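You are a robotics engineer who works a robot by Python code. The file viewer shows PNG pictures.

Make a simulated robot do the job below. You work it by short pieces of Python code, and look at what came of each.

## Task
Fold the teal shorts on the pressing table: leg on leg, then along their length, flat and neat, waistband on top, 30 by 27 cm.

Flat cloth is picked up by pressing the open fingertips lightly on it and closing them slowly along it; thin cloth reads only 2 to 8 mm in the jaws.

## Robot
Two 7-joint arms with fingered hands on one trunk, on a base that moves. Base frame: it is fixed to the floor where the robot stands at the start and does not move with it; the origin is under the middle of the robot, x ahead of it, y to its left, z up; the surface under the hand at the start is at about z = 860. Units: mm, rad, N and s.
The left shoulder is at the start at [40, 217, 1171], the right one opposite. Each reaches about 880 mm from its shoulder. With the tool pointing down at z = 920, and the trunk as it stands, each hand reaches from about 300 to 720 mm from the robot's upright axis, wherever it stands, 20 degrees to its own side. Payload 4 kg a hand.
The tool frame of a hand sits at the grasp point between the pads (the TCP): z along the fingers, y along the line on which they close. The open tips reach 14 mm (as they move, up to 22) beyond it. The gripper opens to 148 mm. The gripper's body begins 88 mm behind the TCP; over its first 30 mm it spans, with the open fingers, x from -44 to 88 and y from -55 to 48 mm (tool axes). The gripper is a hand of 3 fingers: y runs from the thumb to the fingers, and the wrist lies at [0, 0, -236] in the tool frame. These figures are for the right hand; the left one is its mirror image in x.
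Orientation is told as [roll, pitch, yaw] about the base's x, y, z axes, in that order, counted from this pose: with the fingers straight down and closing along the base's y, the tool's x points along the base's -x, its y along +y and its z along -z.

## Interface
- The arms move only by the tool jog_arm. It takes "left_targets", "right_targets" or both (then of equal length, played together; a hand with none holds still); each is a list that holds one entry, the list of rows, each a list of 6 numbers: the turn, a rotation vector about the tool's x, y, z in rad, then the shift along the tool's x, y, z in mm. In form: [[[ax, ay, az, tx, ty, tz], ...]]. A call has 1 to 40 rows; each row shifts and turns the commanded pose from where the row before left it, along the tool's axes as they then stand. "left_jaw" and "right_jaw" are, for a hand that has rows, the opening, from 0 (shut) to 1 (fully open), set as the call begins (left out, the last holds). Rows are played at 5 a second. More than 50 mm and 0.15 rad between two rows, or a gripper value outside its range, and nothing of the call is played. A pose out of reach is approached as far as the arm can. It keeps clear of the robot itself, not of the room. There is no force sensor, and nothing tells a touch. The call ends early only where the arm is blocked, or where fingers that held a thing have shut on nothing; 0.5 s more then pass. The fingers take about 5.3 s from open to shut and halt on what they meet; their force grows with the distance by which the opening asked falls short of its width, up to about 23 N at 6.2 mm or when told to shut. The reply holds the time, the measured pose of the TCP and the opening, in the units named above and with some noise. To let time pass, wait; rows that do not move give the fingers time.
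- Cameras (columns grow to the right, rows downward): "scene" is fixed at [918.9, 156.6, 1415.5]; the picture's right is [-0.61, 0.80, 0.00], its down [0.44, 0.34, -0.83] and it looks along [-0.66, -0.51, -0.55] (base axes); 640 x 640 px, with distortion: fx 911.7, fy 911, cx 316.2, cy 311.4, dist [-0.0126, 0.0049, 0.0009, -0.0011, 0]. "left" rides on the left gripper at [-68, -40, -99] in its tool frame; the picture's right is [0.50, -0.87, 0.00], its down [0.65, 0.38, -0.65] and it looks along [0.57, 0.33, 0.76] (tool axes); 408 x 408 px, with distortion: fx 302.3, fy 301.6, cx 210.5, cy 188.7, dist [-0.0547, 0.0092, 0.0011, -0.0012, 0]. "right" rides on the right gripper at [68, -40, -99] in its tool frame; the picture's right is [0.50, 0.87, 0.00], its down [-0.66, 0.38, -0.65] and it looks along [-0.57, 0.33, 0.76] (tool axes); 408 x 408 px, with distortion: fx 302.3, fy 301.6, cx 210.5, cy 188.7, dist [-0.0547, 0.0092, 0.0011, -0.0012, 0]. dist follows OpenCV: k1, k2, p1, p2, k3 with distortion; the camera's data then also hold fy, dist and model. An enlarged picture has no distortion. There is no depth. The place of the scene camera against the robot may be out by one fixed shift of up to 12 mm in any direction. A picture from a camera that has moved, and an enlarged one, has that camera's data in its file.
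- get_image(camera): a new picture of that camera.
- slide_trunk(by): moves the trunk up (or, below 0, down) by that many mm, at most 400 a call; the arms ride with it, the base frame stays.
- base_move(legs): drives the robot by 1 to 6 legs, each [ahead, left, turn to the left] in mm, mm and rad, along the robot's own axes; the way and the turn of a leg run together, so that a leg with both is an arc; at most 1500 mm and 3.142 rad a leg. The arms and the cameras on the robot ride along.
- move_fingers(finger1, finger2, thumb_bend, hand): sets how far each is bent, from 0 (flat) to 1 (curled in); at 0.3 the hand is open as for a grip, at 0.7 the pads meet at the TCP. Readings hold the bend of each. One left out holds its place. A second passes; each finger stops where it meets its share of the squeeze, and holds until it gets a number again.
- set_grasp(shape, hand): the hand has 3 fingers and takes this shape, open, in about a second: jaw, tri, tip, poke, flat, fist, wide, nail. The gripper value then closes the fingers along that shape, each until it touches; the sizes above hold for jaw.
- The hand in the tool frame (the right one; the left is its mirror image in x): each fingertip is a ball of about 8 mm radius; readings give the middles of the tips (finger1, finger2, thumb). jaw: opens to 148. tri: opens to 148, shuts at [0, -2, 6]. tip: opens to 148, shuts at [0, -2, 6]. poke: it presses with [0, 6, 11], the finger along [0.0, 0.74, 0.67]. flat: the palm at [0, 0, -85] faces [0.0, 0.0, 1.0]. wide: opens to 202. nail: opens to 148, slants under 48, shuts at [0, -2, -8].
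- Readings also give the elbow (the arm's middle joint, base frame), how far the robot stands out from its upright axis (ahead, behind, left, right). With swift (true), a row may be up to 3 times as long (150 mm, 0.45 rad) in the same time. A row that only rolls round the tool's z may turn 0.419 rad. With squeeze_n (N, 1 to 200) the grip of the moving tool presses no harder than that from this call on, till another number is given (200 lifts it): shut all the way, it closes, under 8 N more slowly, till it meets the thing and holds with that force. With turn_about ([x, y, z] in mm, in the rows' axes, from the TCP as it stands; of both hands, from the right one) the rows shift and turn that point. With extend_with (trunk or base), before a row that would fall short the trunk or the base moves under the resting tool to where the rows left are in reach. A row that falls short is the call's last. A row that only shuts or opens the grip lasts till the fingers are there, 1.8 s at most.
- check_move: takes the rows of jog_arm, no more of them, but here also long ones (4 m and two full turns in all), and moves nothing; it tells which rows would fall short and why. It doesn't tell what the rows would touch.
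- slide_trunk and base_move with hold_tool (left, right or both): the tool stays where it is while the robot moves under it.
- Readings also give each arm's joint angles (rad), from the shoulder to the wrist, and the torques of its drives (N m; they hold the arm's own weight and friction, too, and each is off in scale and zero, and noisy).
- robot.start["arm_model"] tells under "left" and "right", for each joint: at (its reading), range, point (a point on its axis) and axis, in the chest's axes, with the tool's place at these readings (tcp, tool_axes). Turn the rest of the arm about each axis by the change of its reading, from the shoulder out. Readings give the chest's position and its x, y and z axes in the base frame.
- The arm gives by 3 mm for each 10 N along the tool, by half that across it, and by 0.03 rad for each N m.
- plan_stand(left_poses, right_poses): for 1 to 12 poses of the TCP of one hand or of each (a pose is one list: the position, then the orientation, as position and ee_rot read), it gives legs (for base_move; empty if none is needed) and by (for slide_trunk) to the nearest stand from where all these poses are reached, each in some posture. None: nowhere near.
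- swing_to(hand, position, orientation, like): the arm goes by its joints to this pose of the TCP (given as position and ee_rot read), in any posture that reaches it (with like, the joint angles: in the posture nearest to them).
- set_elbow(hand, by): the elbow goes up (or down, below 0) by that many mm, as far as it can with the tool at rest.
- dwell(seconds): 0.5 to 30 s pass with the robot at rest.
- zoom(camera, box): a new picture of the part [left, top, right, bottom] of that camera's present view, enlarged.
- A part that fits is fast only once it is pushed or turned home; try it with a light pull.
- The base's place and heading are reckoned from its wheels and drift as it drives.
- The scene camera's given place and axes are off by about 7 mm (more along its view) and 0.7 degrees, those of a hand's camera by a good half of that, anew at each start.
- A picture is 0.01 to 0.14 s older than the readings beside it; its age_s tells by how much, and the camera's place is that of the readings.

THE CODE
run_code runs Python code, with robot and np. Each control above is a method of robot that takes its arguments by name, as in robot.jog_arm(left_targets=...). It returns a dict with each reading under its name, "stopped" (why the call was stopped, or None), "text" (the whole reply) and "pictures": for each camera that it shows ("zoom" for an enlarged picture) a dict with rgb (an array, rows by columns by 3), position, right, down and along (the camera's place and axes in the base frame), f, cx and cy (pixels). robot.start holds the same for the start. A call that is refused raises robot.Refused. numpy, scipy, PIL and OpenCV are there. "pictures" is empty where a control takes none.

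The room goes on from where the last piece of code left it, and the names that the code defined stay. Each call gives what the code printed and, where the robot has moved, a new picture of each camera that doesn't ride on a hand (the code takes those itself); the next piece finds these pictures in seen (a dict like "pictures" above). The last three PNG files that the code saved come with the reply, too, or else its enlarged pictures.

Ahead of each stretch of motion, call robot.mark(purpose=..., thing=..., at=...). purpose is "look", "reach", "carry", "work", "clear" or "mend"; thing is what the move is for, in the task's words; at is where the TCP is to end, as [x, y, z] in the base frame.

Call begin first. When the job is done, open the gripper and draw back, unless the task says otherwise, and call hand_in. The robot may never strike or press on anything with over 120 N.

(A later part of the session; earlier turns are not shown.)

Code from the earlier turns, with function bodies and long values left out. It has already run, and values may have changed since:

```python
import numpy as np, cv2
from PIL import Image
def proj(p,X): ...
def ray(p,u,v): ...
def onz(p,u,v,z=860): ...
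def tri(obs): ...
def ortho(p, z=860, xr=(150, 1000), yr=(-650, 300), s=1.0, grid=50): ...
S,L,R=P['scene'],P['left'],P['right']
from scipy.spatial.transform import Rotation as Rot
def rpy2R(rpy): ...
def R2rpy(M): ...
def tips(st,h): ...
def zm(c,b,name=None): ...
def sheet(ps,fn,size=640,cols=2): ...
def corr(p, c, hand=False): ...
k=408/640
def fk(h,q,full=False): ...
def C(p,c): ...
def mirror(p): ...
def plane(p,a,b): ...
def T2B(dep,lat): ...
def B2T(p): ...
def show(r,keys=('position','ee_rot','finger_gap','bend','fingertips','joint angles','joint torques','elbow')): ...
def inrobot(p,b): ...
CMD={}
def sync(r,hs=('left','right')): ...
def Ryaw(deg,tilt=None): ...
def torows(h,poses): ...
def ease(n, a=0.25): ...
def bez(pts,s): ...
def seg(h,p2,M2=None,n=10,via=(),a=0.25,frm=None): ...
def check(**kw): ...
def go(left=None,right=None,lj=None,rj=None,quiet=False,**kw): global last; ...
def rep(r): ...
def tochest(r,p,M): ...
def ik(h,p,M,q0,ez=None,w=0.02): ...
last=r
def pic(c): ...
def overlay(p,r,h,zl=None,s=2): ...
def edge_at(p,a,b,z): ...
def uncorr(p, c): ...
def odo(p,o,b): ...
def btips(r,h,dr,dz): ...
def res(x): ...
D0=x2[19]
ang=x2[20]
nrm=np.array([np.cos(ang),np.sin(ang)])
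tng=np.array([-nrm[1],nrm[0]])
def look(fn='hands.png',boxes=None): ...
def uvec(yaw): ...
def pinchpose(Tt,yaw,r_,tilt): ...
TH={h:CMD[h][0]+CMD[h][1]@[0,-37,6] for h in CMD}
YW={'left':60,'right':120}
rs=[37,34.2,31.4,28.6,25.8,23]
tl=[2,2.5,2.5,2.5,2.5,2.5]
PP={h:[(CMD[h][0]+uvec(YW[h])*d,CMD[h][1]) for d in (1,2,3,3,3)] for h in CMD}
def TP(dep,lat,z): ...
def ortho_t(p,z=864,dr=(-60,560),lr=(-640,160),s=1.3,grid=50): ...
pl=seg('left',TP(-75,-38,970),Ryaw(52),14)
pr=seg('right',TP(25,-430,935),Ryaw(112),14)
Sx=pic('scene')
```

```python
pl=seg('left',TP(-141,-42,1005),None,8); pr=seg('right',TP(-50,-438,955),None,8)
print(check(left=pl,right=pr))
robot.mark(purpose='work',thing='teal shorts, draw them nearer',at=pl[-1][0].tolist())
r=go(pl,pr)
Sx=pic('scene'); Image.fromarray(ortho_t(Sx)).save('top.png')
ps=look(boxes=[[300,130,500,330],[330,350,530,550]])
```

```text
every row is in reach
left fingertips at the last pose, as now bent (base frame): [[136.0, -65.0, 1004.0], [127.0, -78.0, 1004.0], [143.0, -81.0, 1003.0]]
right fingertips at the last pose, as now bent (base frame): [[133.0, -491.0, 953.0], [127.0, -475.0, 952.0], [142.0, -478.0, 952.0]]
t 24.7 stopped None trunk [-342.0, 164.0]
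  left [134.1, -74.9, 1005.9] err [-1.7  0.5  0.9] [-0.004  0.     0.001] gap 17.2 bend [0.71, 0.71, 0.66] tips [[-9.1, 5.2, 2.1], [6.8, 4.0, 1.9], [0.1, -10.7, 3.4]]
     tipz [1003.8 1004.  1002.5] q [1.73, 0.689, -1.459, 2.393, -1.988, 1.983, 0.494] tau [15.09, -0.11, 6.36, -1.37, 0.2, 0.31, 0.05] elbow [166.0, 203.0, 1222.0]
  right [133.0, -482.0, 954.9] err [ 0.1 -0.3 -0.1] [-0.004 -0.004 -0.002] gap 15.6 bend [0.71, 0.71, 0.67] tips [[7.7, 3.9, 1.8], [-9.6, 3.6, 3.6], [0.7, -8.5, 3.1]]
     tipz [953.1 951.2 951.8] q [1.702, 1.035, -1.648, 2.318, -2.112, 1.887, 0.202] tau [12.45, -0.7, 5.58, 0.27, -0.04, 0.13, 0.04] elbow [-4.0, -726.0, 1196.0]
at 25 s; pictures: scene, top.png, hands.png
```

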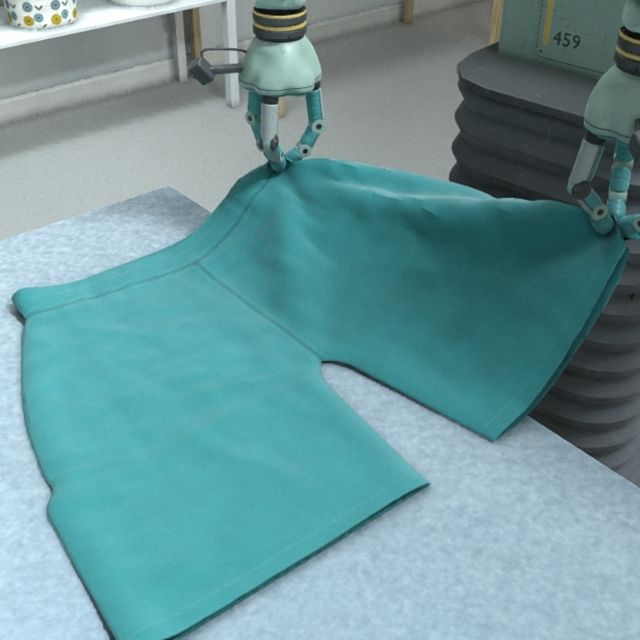

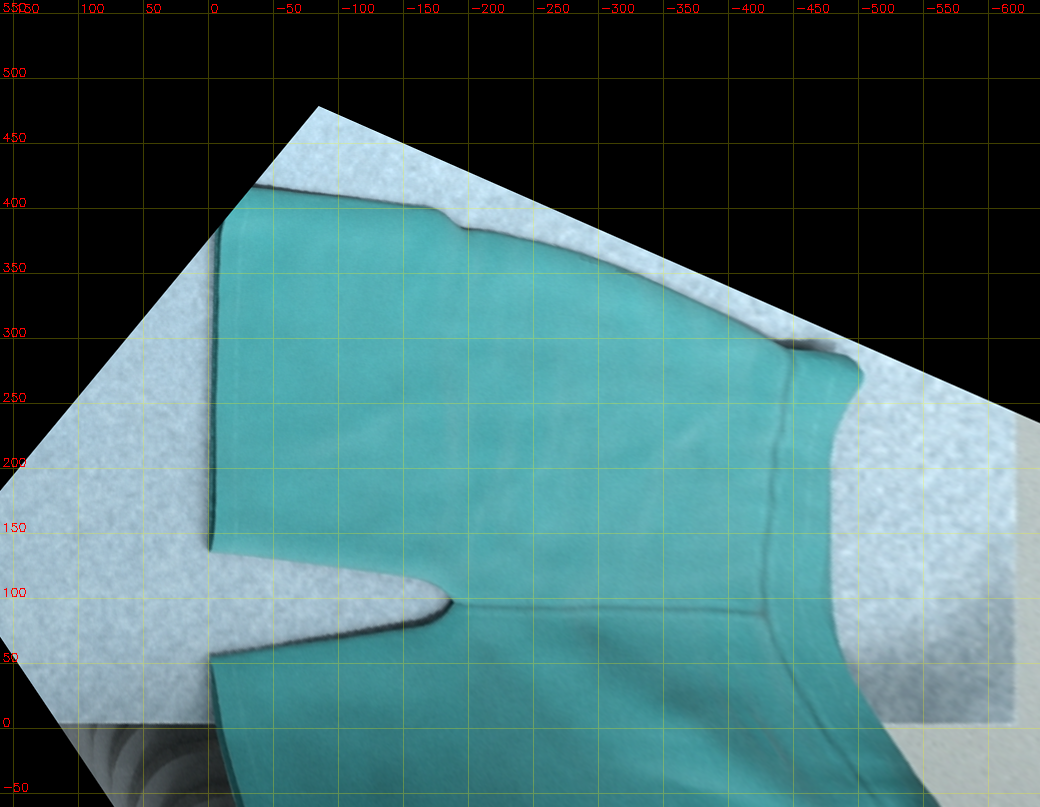

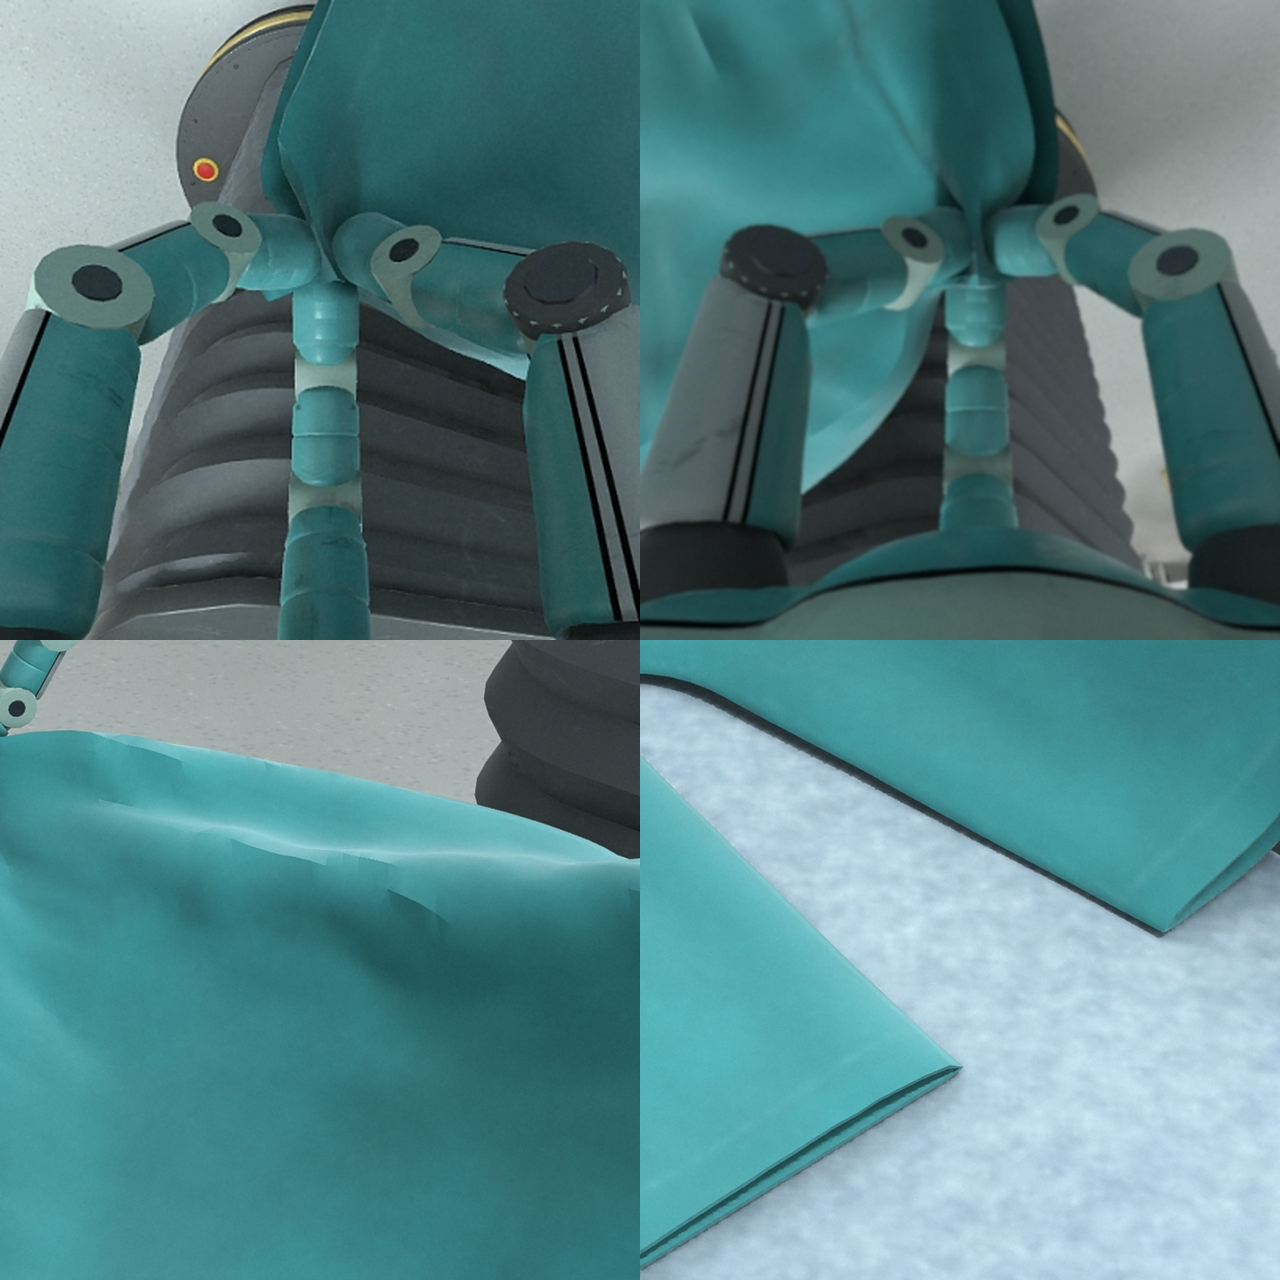

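```python
def ride(p,ba,bb):
    Rz=Rot.from_euler('z',bb[2]-ba[2]).as_matrix(); return Rz@(np.asarray(p)-[ba[0],ba[1],0])+[bb[0],bb[1],0]
def leg(ba,bb):
    th=bb[2]-ba[2]; d=Rot.from_euler('z',-ba[2]-th/2).apply([bb[0]-ba[0],bb[1]-ba[1],0])[:2]
    if abs(th)>1e-6: d*=th/2/np.sin(th/2)
    return [float(d[0]),float(d[1]),float(th)]
ba=last['robot x, y, heading']; bb=[*T2B(-262,-172),ang]
def arc(h,c,rad,a0,a1,lat0,lat1,n,M2=None,rad1=None,z0=864,a=0.25):
    M=CMD[h][1]; M2=M if M2 is None else M2; w=Rot.from_matrix(M2@M.T).as_rotvec(); rad1=rad if rad1 is None else rad1
    out=[]
    for s in ease(n,a):
        t=np.radians(a0+(a1-a0)*s); R_=rad+(rad1-rad)*s
        out.append((TP(c-R_*np.cos(t),lat0+(lat1-lat0)*s,z0+R_*np.sin(t)),Rot.from_rotvec(w*s).as_matrix()@M))
    return out
def polar(h,c,z0=864):
    d,l=B2T(CMD[h][0]); z=CMD[h][0][2]-z0; return np.hypot(d-c,z),np.degrees(np.arctan2(z,c-d)),l
print(polar('left',102),polar('right',89))
rl,al,ll=polar('left',102); rr,ar,lr=polar('right',89)
pl=arc('left',102,rl,al,68,ll,-44,11,Ryaw(56),rad1=276); pr=arc('right',89,rr,ar,62,lr,-442,11,Ryaw(116),rad1=166)
for ps in(pl,pr): print(B2T(ps[-1][0]),ps[-1][0][2],'->',B2T(ride(ps[-1][0],ba,bb)))
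print(check(left=pl,right=pr),leg(ba,bb))
robot.mark(purpose='work',thing='teal shorts, fold leg on leg',at=pl[-1][0].tolist())
r=go(pl,pr)
```

```text
(np.float64(280.9448344426357), np.float64(30.12431799836121), np.float64(-41.99999999999999)) (np.float64(166.13849644197458), np.float64(33.21181670089238), np.float64(-438.0))
[ -1.391 -44.   ] 1119.9027438604332 -> [207.271 -47.06 ]
[  11.068 -442.   ] 1010.5693004145819 -> [ 162.8   -442.764]
every row is in reach
left fingertips at the last pose, as now bent (base frame): [[270.0, -98.0, 1119.0], [262.0, -112.0, 1119.0], [278.0, -115.0, 1118.0]]
right fingertips at the last pose, as now bent (base frame): [[192.0, -508.0, 1008.0], [185.0, -493.0, 1007.0], [200.0, -496.0, 1007.0]] [190.19368884996734, 49.20807126123609, -0.1432084619468333]
t 28.4 stopped None trunk [-342.0, 164.0]
  left [269.4, -108.9, 1121.3] err [-1.8  0.7  1.4] [-0.004 -0.001 -0.001] gap 16.8 bend [0.71, 0.71, 0.66] tips [[-9.1, 5.2, 2.1], [6.8, 4.0, 1.9], [0.1, -10.7, 3.4]]
     tipz [1119.2 1119.4 1117.9] q [1.991, 0.525, -1.567, 1.719, -1.915, 2.128, -0.014] tau [18.0, 0.45, 6.94, -2.38, -0.15, -0.01, 0.01] elbow [167.0, 151.0, 1306.0]
  right [191.6, -499.8, 1010.1] err [ 0.3 -0.1 -0.5] [-0.006 -0.003 -0.006] gap 15.6 bend [0.71, 0.71, 0.67] tips [[7.7, 3.9, 1.8], [-9.6, 3.6, 3.6], [0.7, -8.5, 3.1]]
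     tipz [1008.4 1006.4 1007. ] q [1.838, 0.972, -1.658, 2.059, -2.039, 1.984, -0.106] tau [14.05, -2.38, 6.25, -0.58, -0.22, 0.04, 0.0] elbow [10.0, -714.0, 1229.0]
at 28 s; pictures: scene
```

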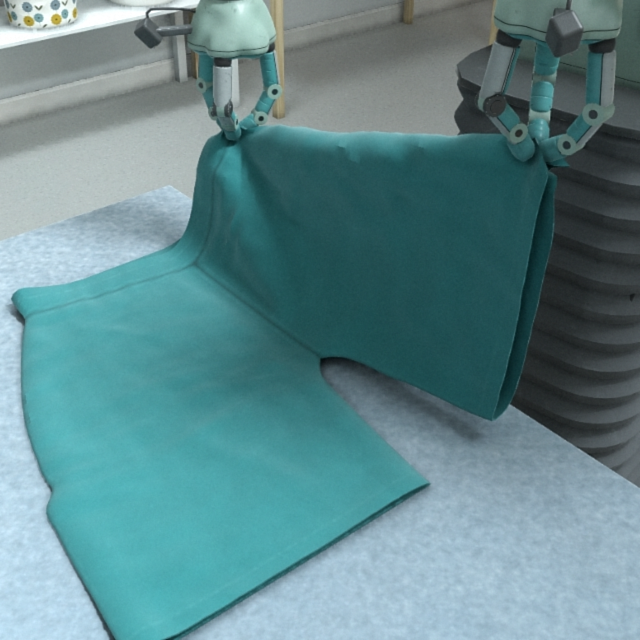

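```python
def basemove(bb,**kw):
    global last
    ba=last['robot x, y, heading']
    r=robot.base_move(legs=[leg(ba,bb)],**kw); last=r; bn=r['robot x, y, heading']
    for h in CMD:
        if kw.get('hold_tool') in (h,'both'): continue
        CMD[h]=(ride(CMD[h][0],ba,bn),Rot.from_euler('z',bn[2]-ba[2]).as_matrix()@CMD[h][1])
    print('base',bn,B2T(bn)); rep(r); return r
robot.mark(purpose='work',thing='teal shorts, fold leg on leg',at=TP(207,-47,1120).tolist())
r=basemove(bb)
Sx=pic('scene'); Image.fromarray(ortho_t(Sx)).save('top.png')
ps=look()
```

```text
base [-8.8, -169.6, -0.231] [-259.956 -167.043]
t 30.7 stopped None trunk [-341.0, 164.0]
  left [473.7, -156.8, 1119.7] err [-2.9 -1.4 -0.2] [-0.004  0.001 -0.002] gap 16.8 bend [0.71, 0.71, 0.66] tips [[-9.1, 5.2, 2.1], [6.8, 4.0, 1.9], [0.1, -10.7, 3.4]]
     tipz [1117.6 1117.8 1116.3] q [1.99, 0.524, -1.569, 1.717, -1.915, 2.126, -0.014] tau [19.12, 0.43, 7.23, -2.37, -0.04, 0.15, 0.05] elbow [407.0, 114.0, 1305.0]
  right [341.4, -532.9, 1009.2] err [-1.3 -2.5 -1.4] [-0.006  0.002 -0.004] gap 15.6 bend [0.71, 0.71, 0.67] tips [[7.7, 3.9, 1.8], [-9.6, 3.6, 3.6], [0.7, -8.5, 3.1]]
     tipz [1007.5 1005.6 1006.1] q [1.838, 0.97, -1.658, 2.056, -2.039, 1.984, -0.108] tau [14.74, -1.33, 6.41, -0.55, -0.16, 0.08, 0.04] elbow [131.0, -719.0, 1229.0]
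at 32 s; pictures: scene, top.png, hands.png
```

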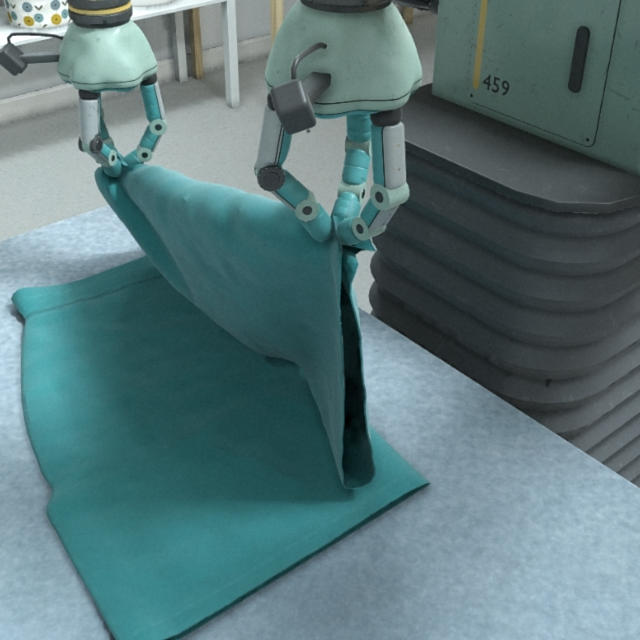

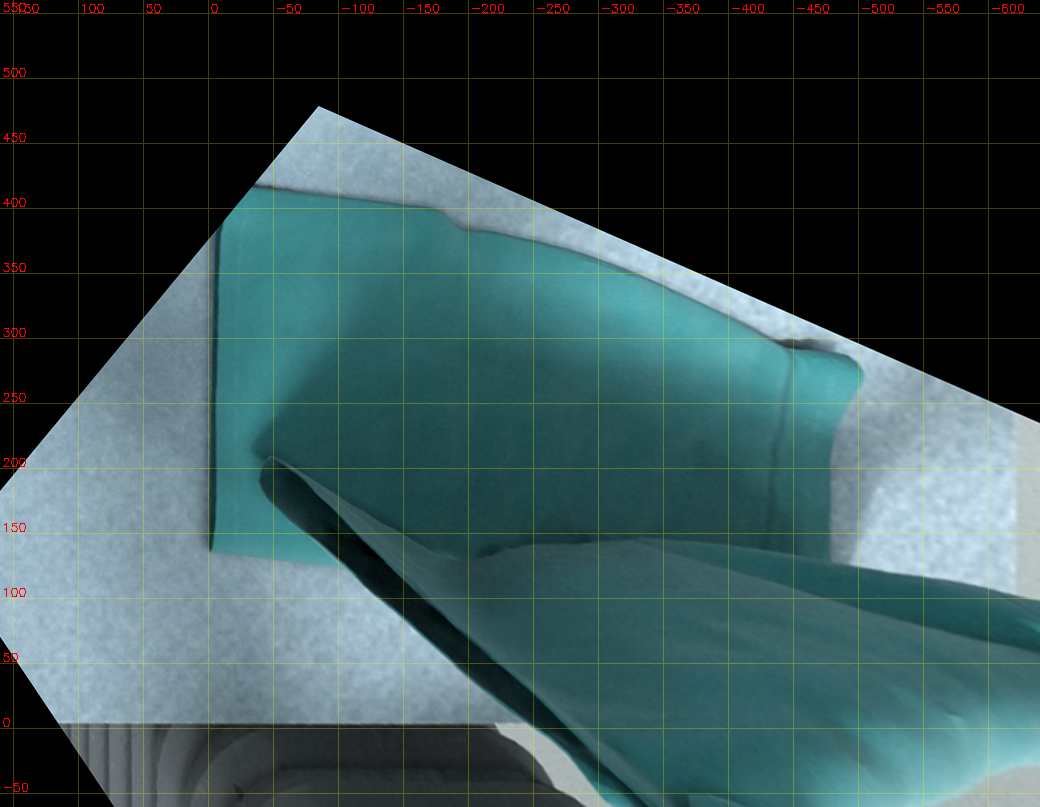

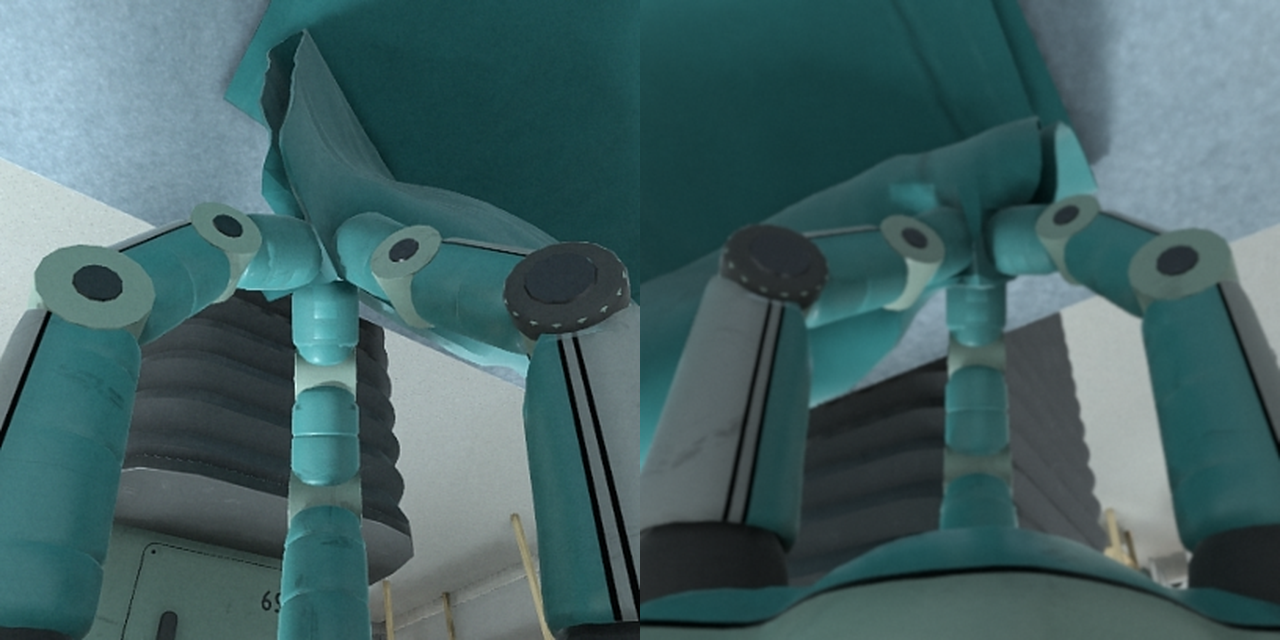

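```python
Lp,Rp=ps
X,e=tri([(Sx,349,489),(Lp,305*k,30*k)]); print(B2T(X),X[2],e)
print('far inner',B2T(onz(Sx,429,484,864)),B2T(onz(Lp,224*k,98*k,864)))
za=zm('scene',[240,150,440,350]); zb=zm('scene',[260,330,460,530])
Image.fromarray(np.hstack([overlay(C(za,'scene'),last,'left',None,1),(255*(zb['rgb']/255.)**0.7).astype(np.uint8)])).save('ov.png')
```

```text
[206.791 -26.48 ] 881.8833234337015 [1.7827890897669703, 1.7827890897669647]
far inner [137.338  -0.17 ] [135.563  -0.641]
at 33 s; pictures: ov.png
```

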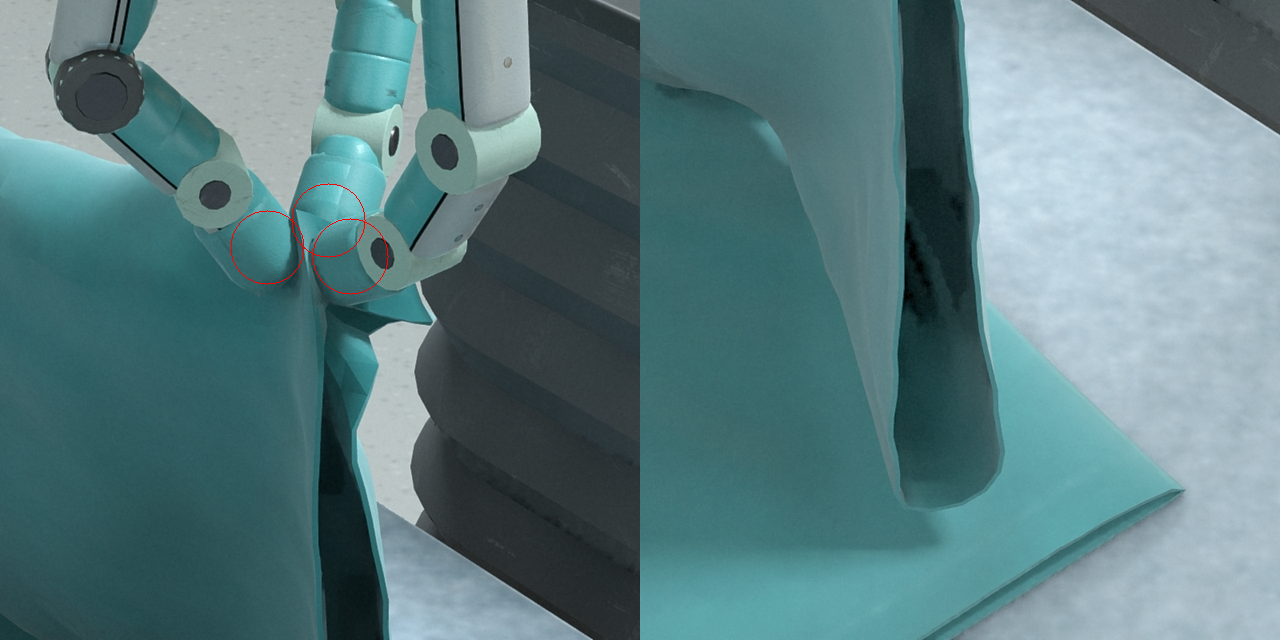

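```python
sync(last); CMD['left']=(CMD['left'][0]+[1.8,-.6,-1],CMD['left'][1])
print(B2T(CMD['left'][0]),B2T(CMD['right'][0]))
pl=seg('left',TP(126,-41,1103),Ryaw(48),8,via=[TP(128,-41,1122)])
robot.mark(purpose='work',thing='teal shorts, set the inner hem corner on its mate',at=pl[-1][0].tolist())
r=go(pl,None)
Sx=pic('scene'); Image.fromarray(ortho_t(Sx)).save('top.png')
ps=look(boxes=[[300,350,500,550],[60,130,300,370]])
```

```text
[208.414 -43.251] [ 164.722 -439.577]
t 35.0 stopped None trunk [-341.0, 164.0]
  left [392.3, -135.8, 1104.2] err [-3.5  0.4  1.2] [-0.006 -0.001 -0.004] gap 16.8 bend [0.71, 0.71, 0.66] tips [[-9.1, 5.2, 2.1], [6.8, 4.0, 1.9], [0.1, -10.7, 3.4]]
     tipz [1102.  1102.3 1100.9] q [1.948, 0.604, -1.45, 2.059, -1.864, 2.108, 0.278] tau [15.65, 0.3, 6.67, -2.2, -0.11, 0.04, 0.03] elbow [405.0, 142.0, 1291.0]
  right [340.1, -533.0, 1009.6] err [-1.3 -0.1  0.4] [-0.001 -0.004  0.   ] gap 15.6 bend [0.71, 0.71, 0.67] tips [[7.7, 3.9, 1.8], [-9.6, 3.6, 3.6], [0.7, -8.5, 3.1]]
     tipz [1007.9 1005.9 1006.5] q [1.838, 0.97, -1.658, 2.056, -2.039, 1.983, -0.108] tau [14.38, -2.56, 5.85, -0.75, -0.19, -0.04, 0.03] elbow [130.0, -719.0, 1229.0]
at 36 s; pictures: scene, top.png, hands.png
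```

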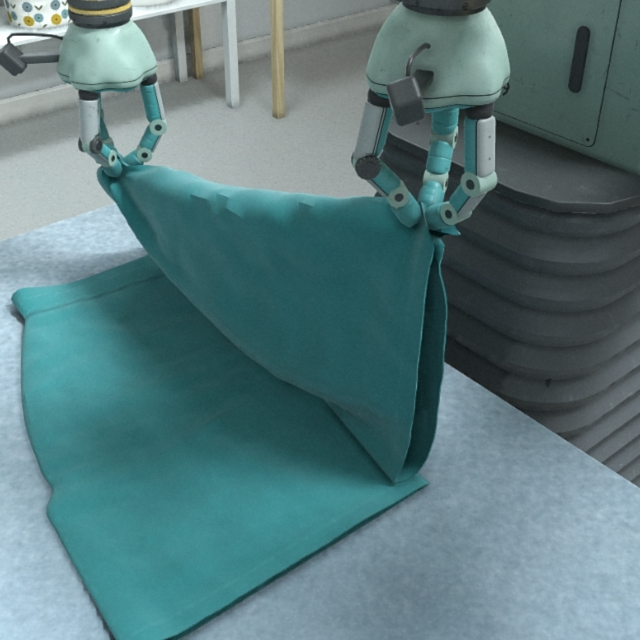

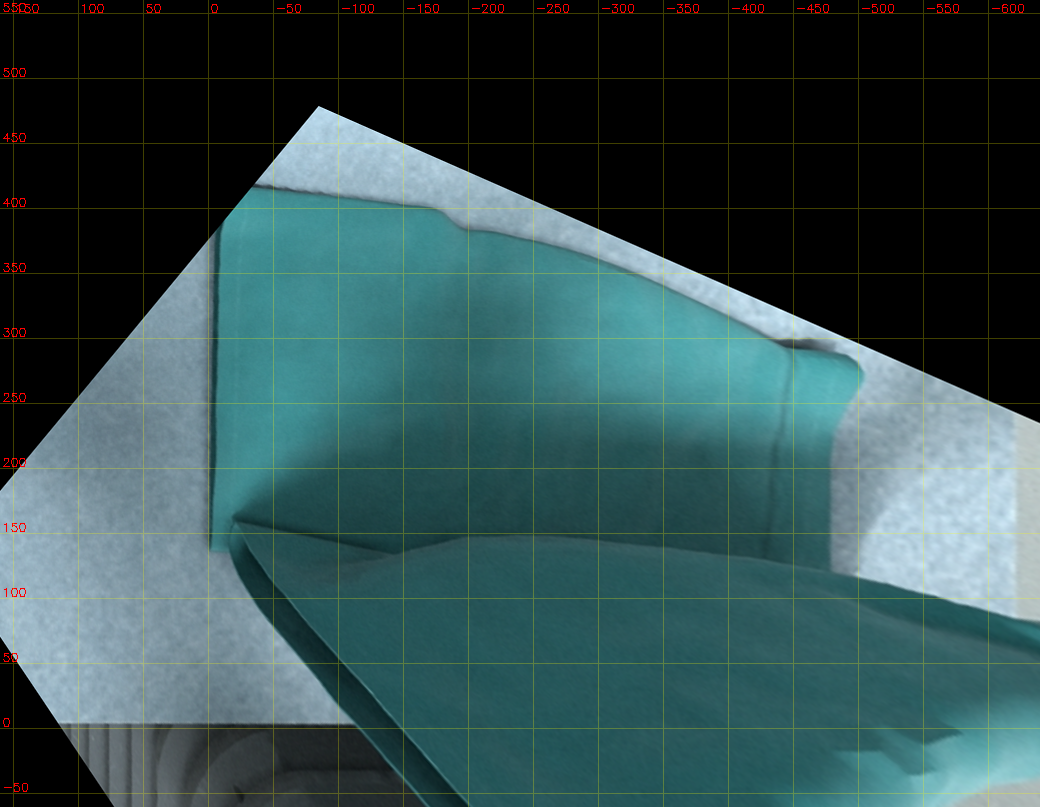

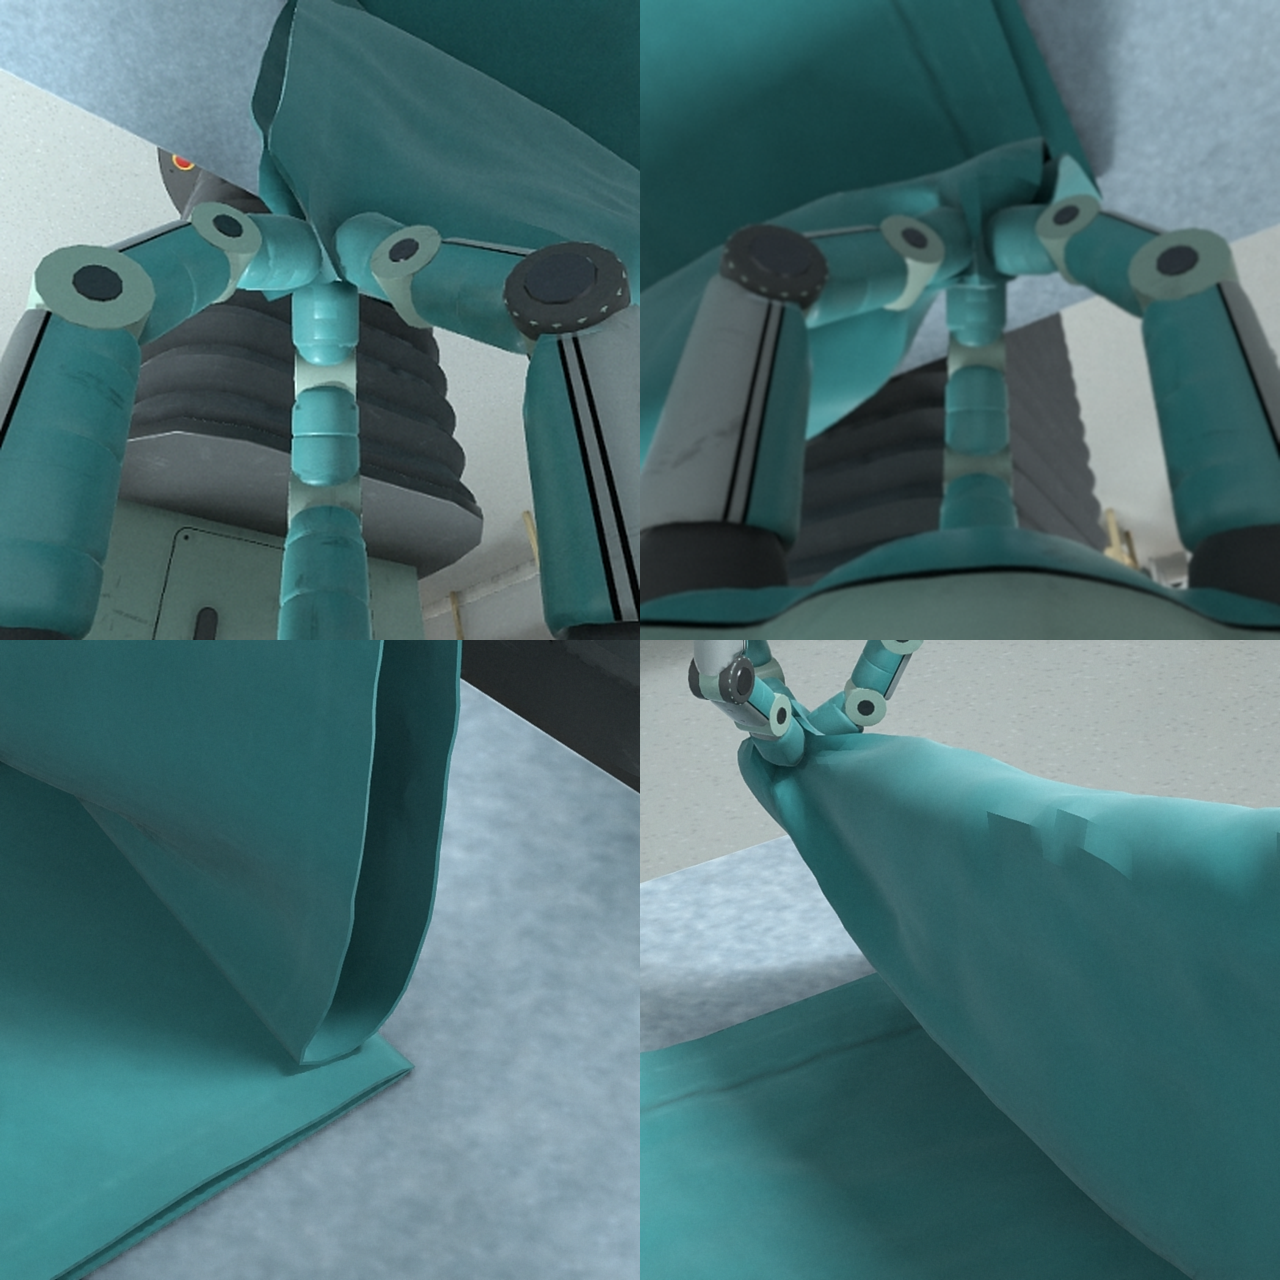

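```python
pl=seg('left',TP(205,-44,1040),None,9,via=[TP(128,-41,1078)])
pr=seg('right',TP(185,-441,978),Ryaw(108,np.radians(15)*np.r_[tng,0]),9,via=[TP(170,-440,995)])
print(check(left=pl,right=pr))
robot.mark(purpose='work',thing='teal shorts, lay leg on leg',at=pl[-1][0].tolist())
r=go(pl,pr)
Sx=pic('scene'); Image.fromarray(ortho_t(Sx)).save('top.png')
ps=look(boxes=[[280,350,480,550],[20,170,260,410]])
```

```text
every row is in reach
left fingertips at the last pose, as now bent (base frame): [[471.0, -147.0, 1040.0], [461.0, -160.0, 1040.0], [477.0, -164.0, 1039.0]]
right fingertips at the last pose, as now bent (base frame): [[358.0, -547.0, 977.0], [353.0, -531.0, 978.0], [368.0, -535.0, 974.0]]
t 38.1 stopped None trunk [-341.0, 164.0]
  left [468.3, -156.8, 1041.6] err [-3.7  0.5  1.6] [-0.003 -0.001 -0.004] gap 16.8 bend [0.71, 0.71, 0.66] tips [[-9.1, 5.2, 2.1], [6.8, 4.0, 1.9], [0.1, -10.7, 3.4]]
     tipz [1039.5 1039.7 1038.2] q [1.834, 0.557, -1.58, 1.847, -1.983, 1.993, 0.134] tau [17.88, 0.65, 7.24, -1.96, -0.13, -0.05, 0.03] elbow [422.0, 122.0, 1255.0]
  right [359.7, -538.6, 978.7] err [-1.1  0.4  0.7] [-0.006 -0.009 -0.004] gap 15.6 bend [0.71, 0.71, 0.67] tips [[7.7, 3.9, 1.8], [-9.6, 3.6, 3.6], [0.7, -8.5, 3.1]]
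     tipz [976.8 977.2 973.8] q [1.782, 0.84, -1.758, 1.747, -1.944, 2.065, -0.344] tau [16.08, -2.07, 6.34, -0.71, -0.01, 0.06, 0.01] elbow [174.0, -696.0, 1221.0]
at 38 s; pictures: scene, top.png, hands.png
```

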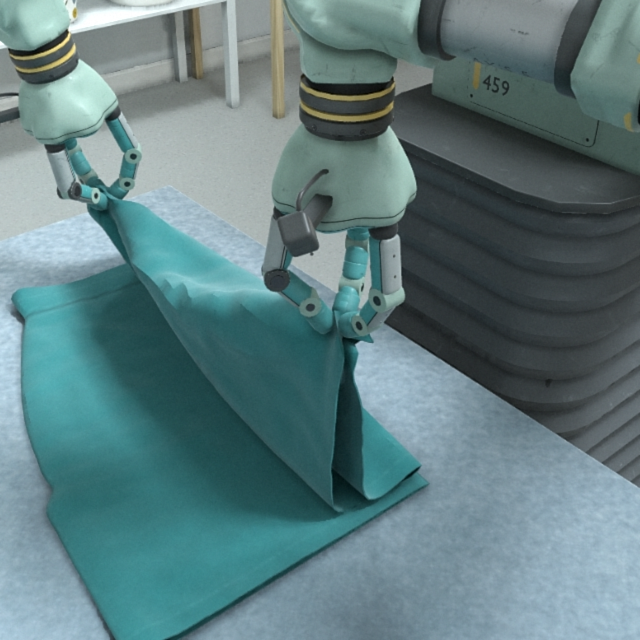

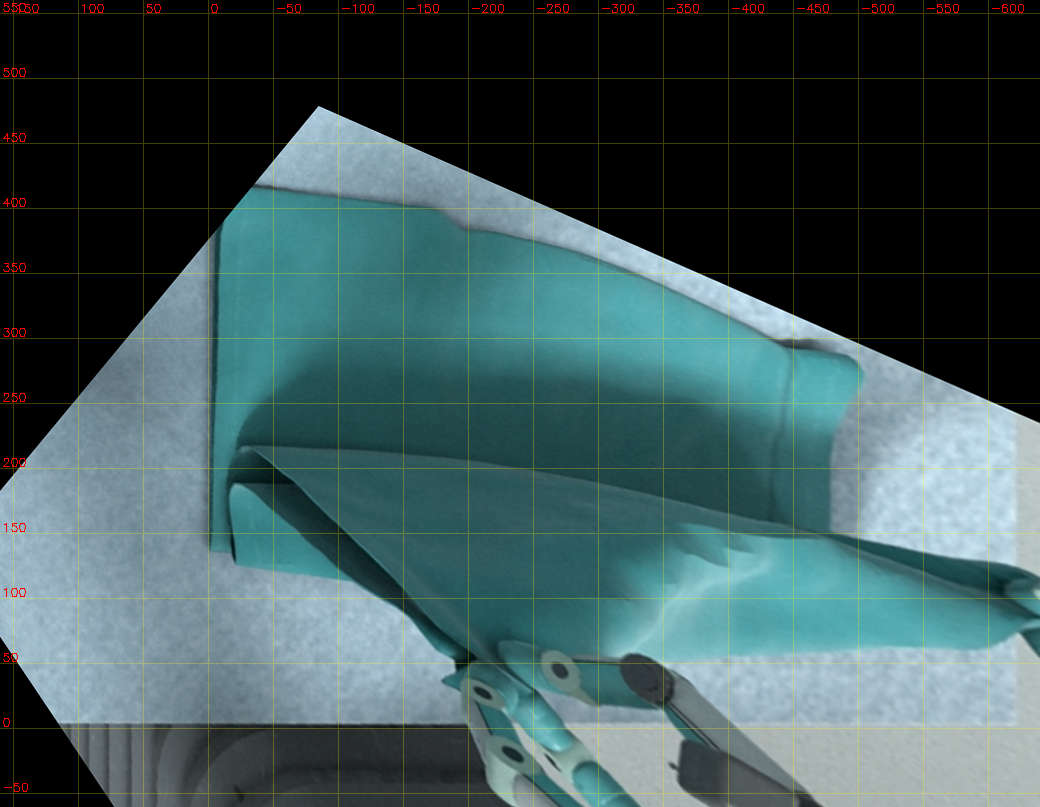

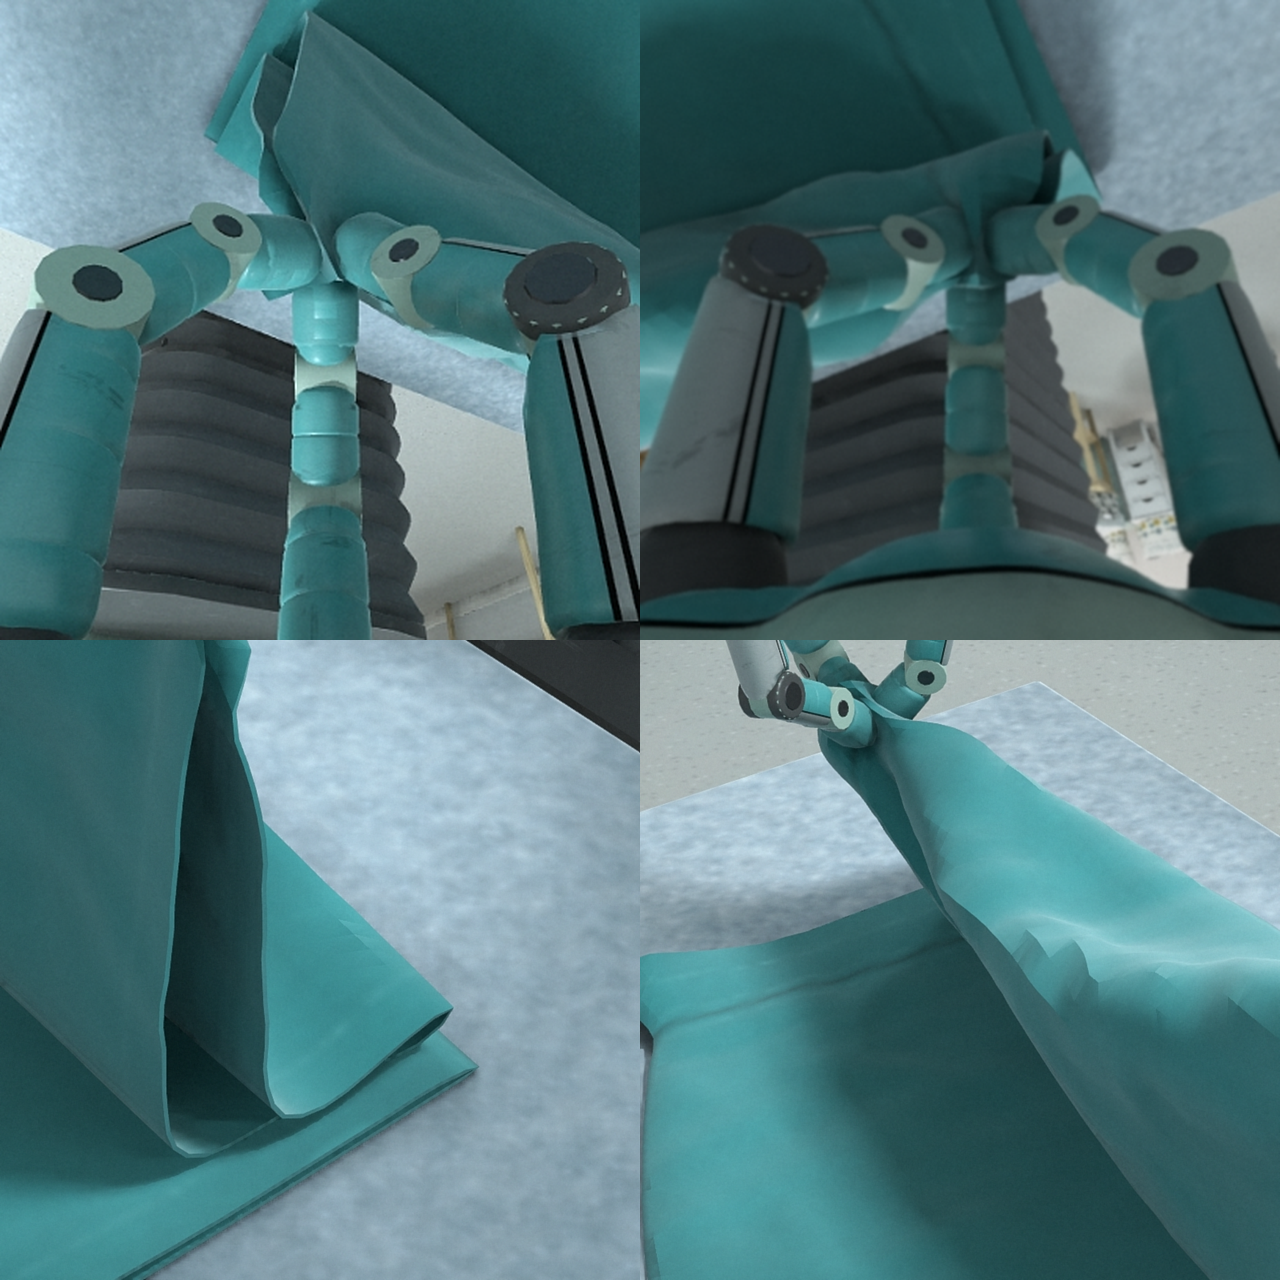

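```python
tv=np.r_[tng,0]
pl=seg('left',TP(372,-42,915),Ryaw(48,np.radians(4)*tv),12,via=[TP(300,-42,985)])
pr=seg('right',TP(250,-443,908),Ryaw(108,np.radians(30)*tv),12,via=[TP(225,-442,948)])
print(check(left=pl,right=pr))
robot.mark(purpose='work',thing='teal shorts, lay leg on leg',at=pl[-1][0].tolist())
r=go(pl,pr)
Sx=pic('scene'); Image.fromarray(ortho_t(Sx)).save('top.png')
ps=look(boxes=[[40,400,280,640],[0,200,240,440]])
```

```text
every row is in reach
left fingertips at the last pose, as now bent (base frame): [[634.0, -184.0, 915.0], [624.0, -196.0, 915.0], [640.0, -201.0, 913.0]]
right fingertips at the last pose, as now bent (base frame): [[421.0, -564.0, 907.0], [416.0, -548.0, 910.0], [429.0, -552.0, 903.0]]
t 41.2 stopped None trunk [-341.0, 164.0]
  left [632.8, -194.0, 916.8] err [-2.1 -0.   1.8] [-0.005 -0.003 -0.001] gap 16.8 bend [0.71, 0.71, 0.66] tips [[-9.1, 5.2, 2.1], [6.8, 4.0, 1.9], [0.1, -10.7, 3.4]]
     tipz [914.7 915.4 912.8] q [1.613, 0.225, -1.747, 0.881, -1.97, 1.831, -0.438] tau [23.43, 0.96, 5.56, -1.42, -0.4, -0.18, 0.05] elbow [442.0, -1.0, 1181.0]
  right [423.3, -555.8, 909.2] err [-0.3  0.1  1.2] [ 0.    -0.006 -0.005] gap 15.6 bend [0.71, 0.71, 0.67] tips [[7.7, 3.9, 1.8], [-8.6, 2.8, 2.7], [0.7, -8.5, 3.1]]
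     tipz [907.3 910.3 902.7] q [1.648, 0.525, -1.958, 1.058, -1.869, 2.194, -0.838] tau [20.3, 0.03, 4.66, -0.6, -0.14, 0.15, 0.01] elbow [262.0, -621.0, 1185.0]
at 41 s; pictures: scene, top.png, hands.png
```

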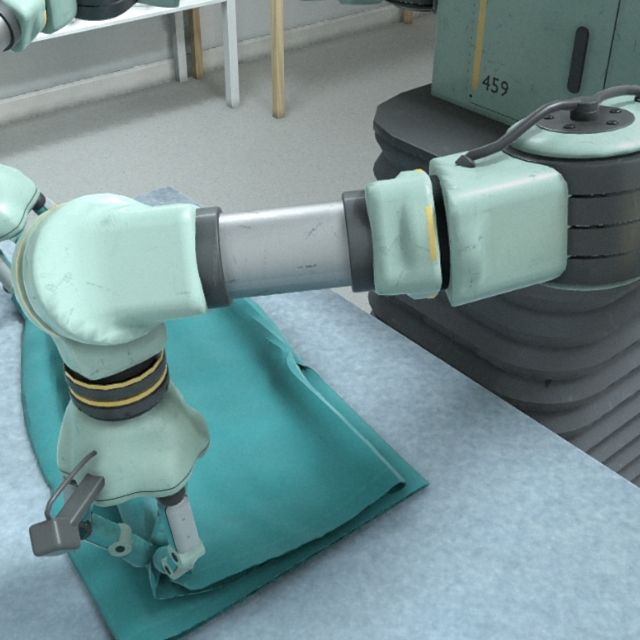

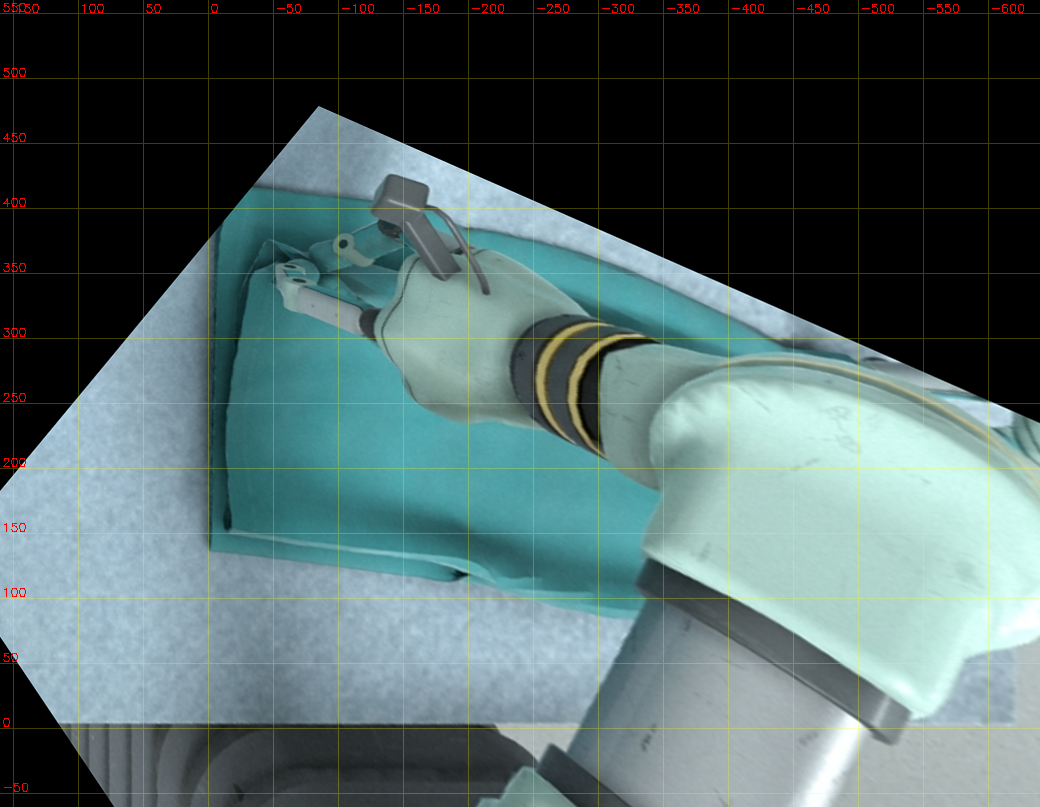

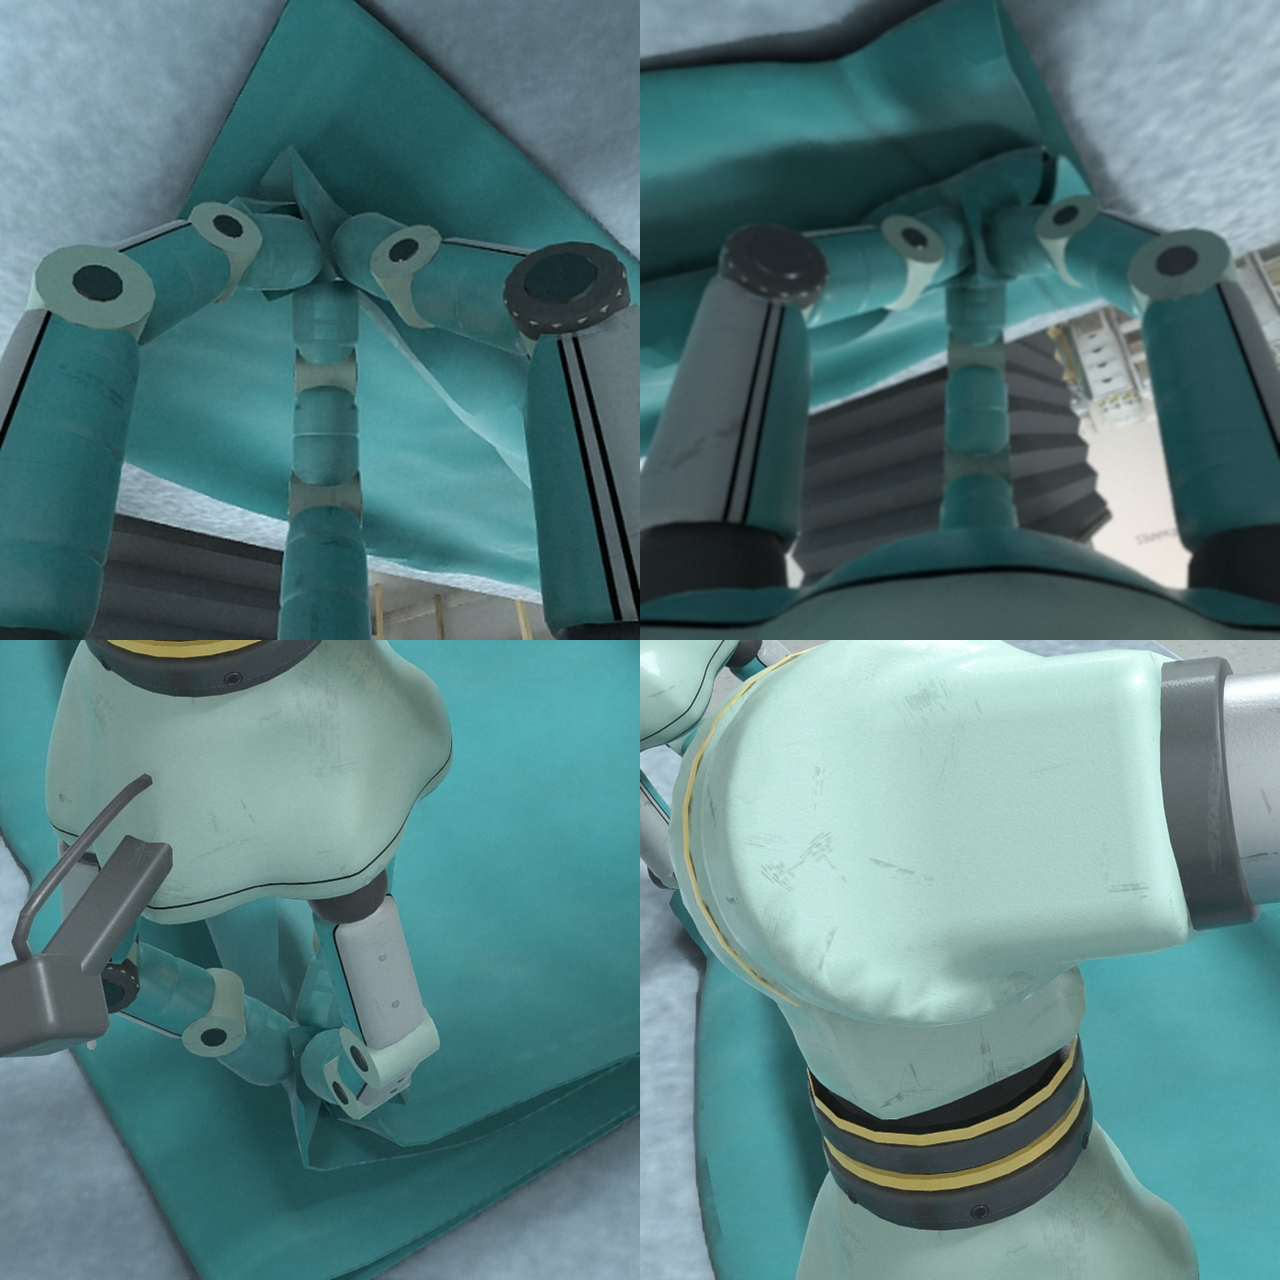

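```python
sheet([zm('scene',[320,410,450,540],'k1'),zm('scene',[220,280,360,420],'k2')],'sh.png')
Image.fromarray(np.hstack([ortho_t(ps[0],z=866,dr=(300,460),lr=(-140,20),s=4,grid=20),ortho_t(ps[1],z=866,dr=(180,340),lr=(-520,-360),s=4,grid=20)])).save('top.png')
```

```text
at 41 s; pictures: sh.png, top.png
```

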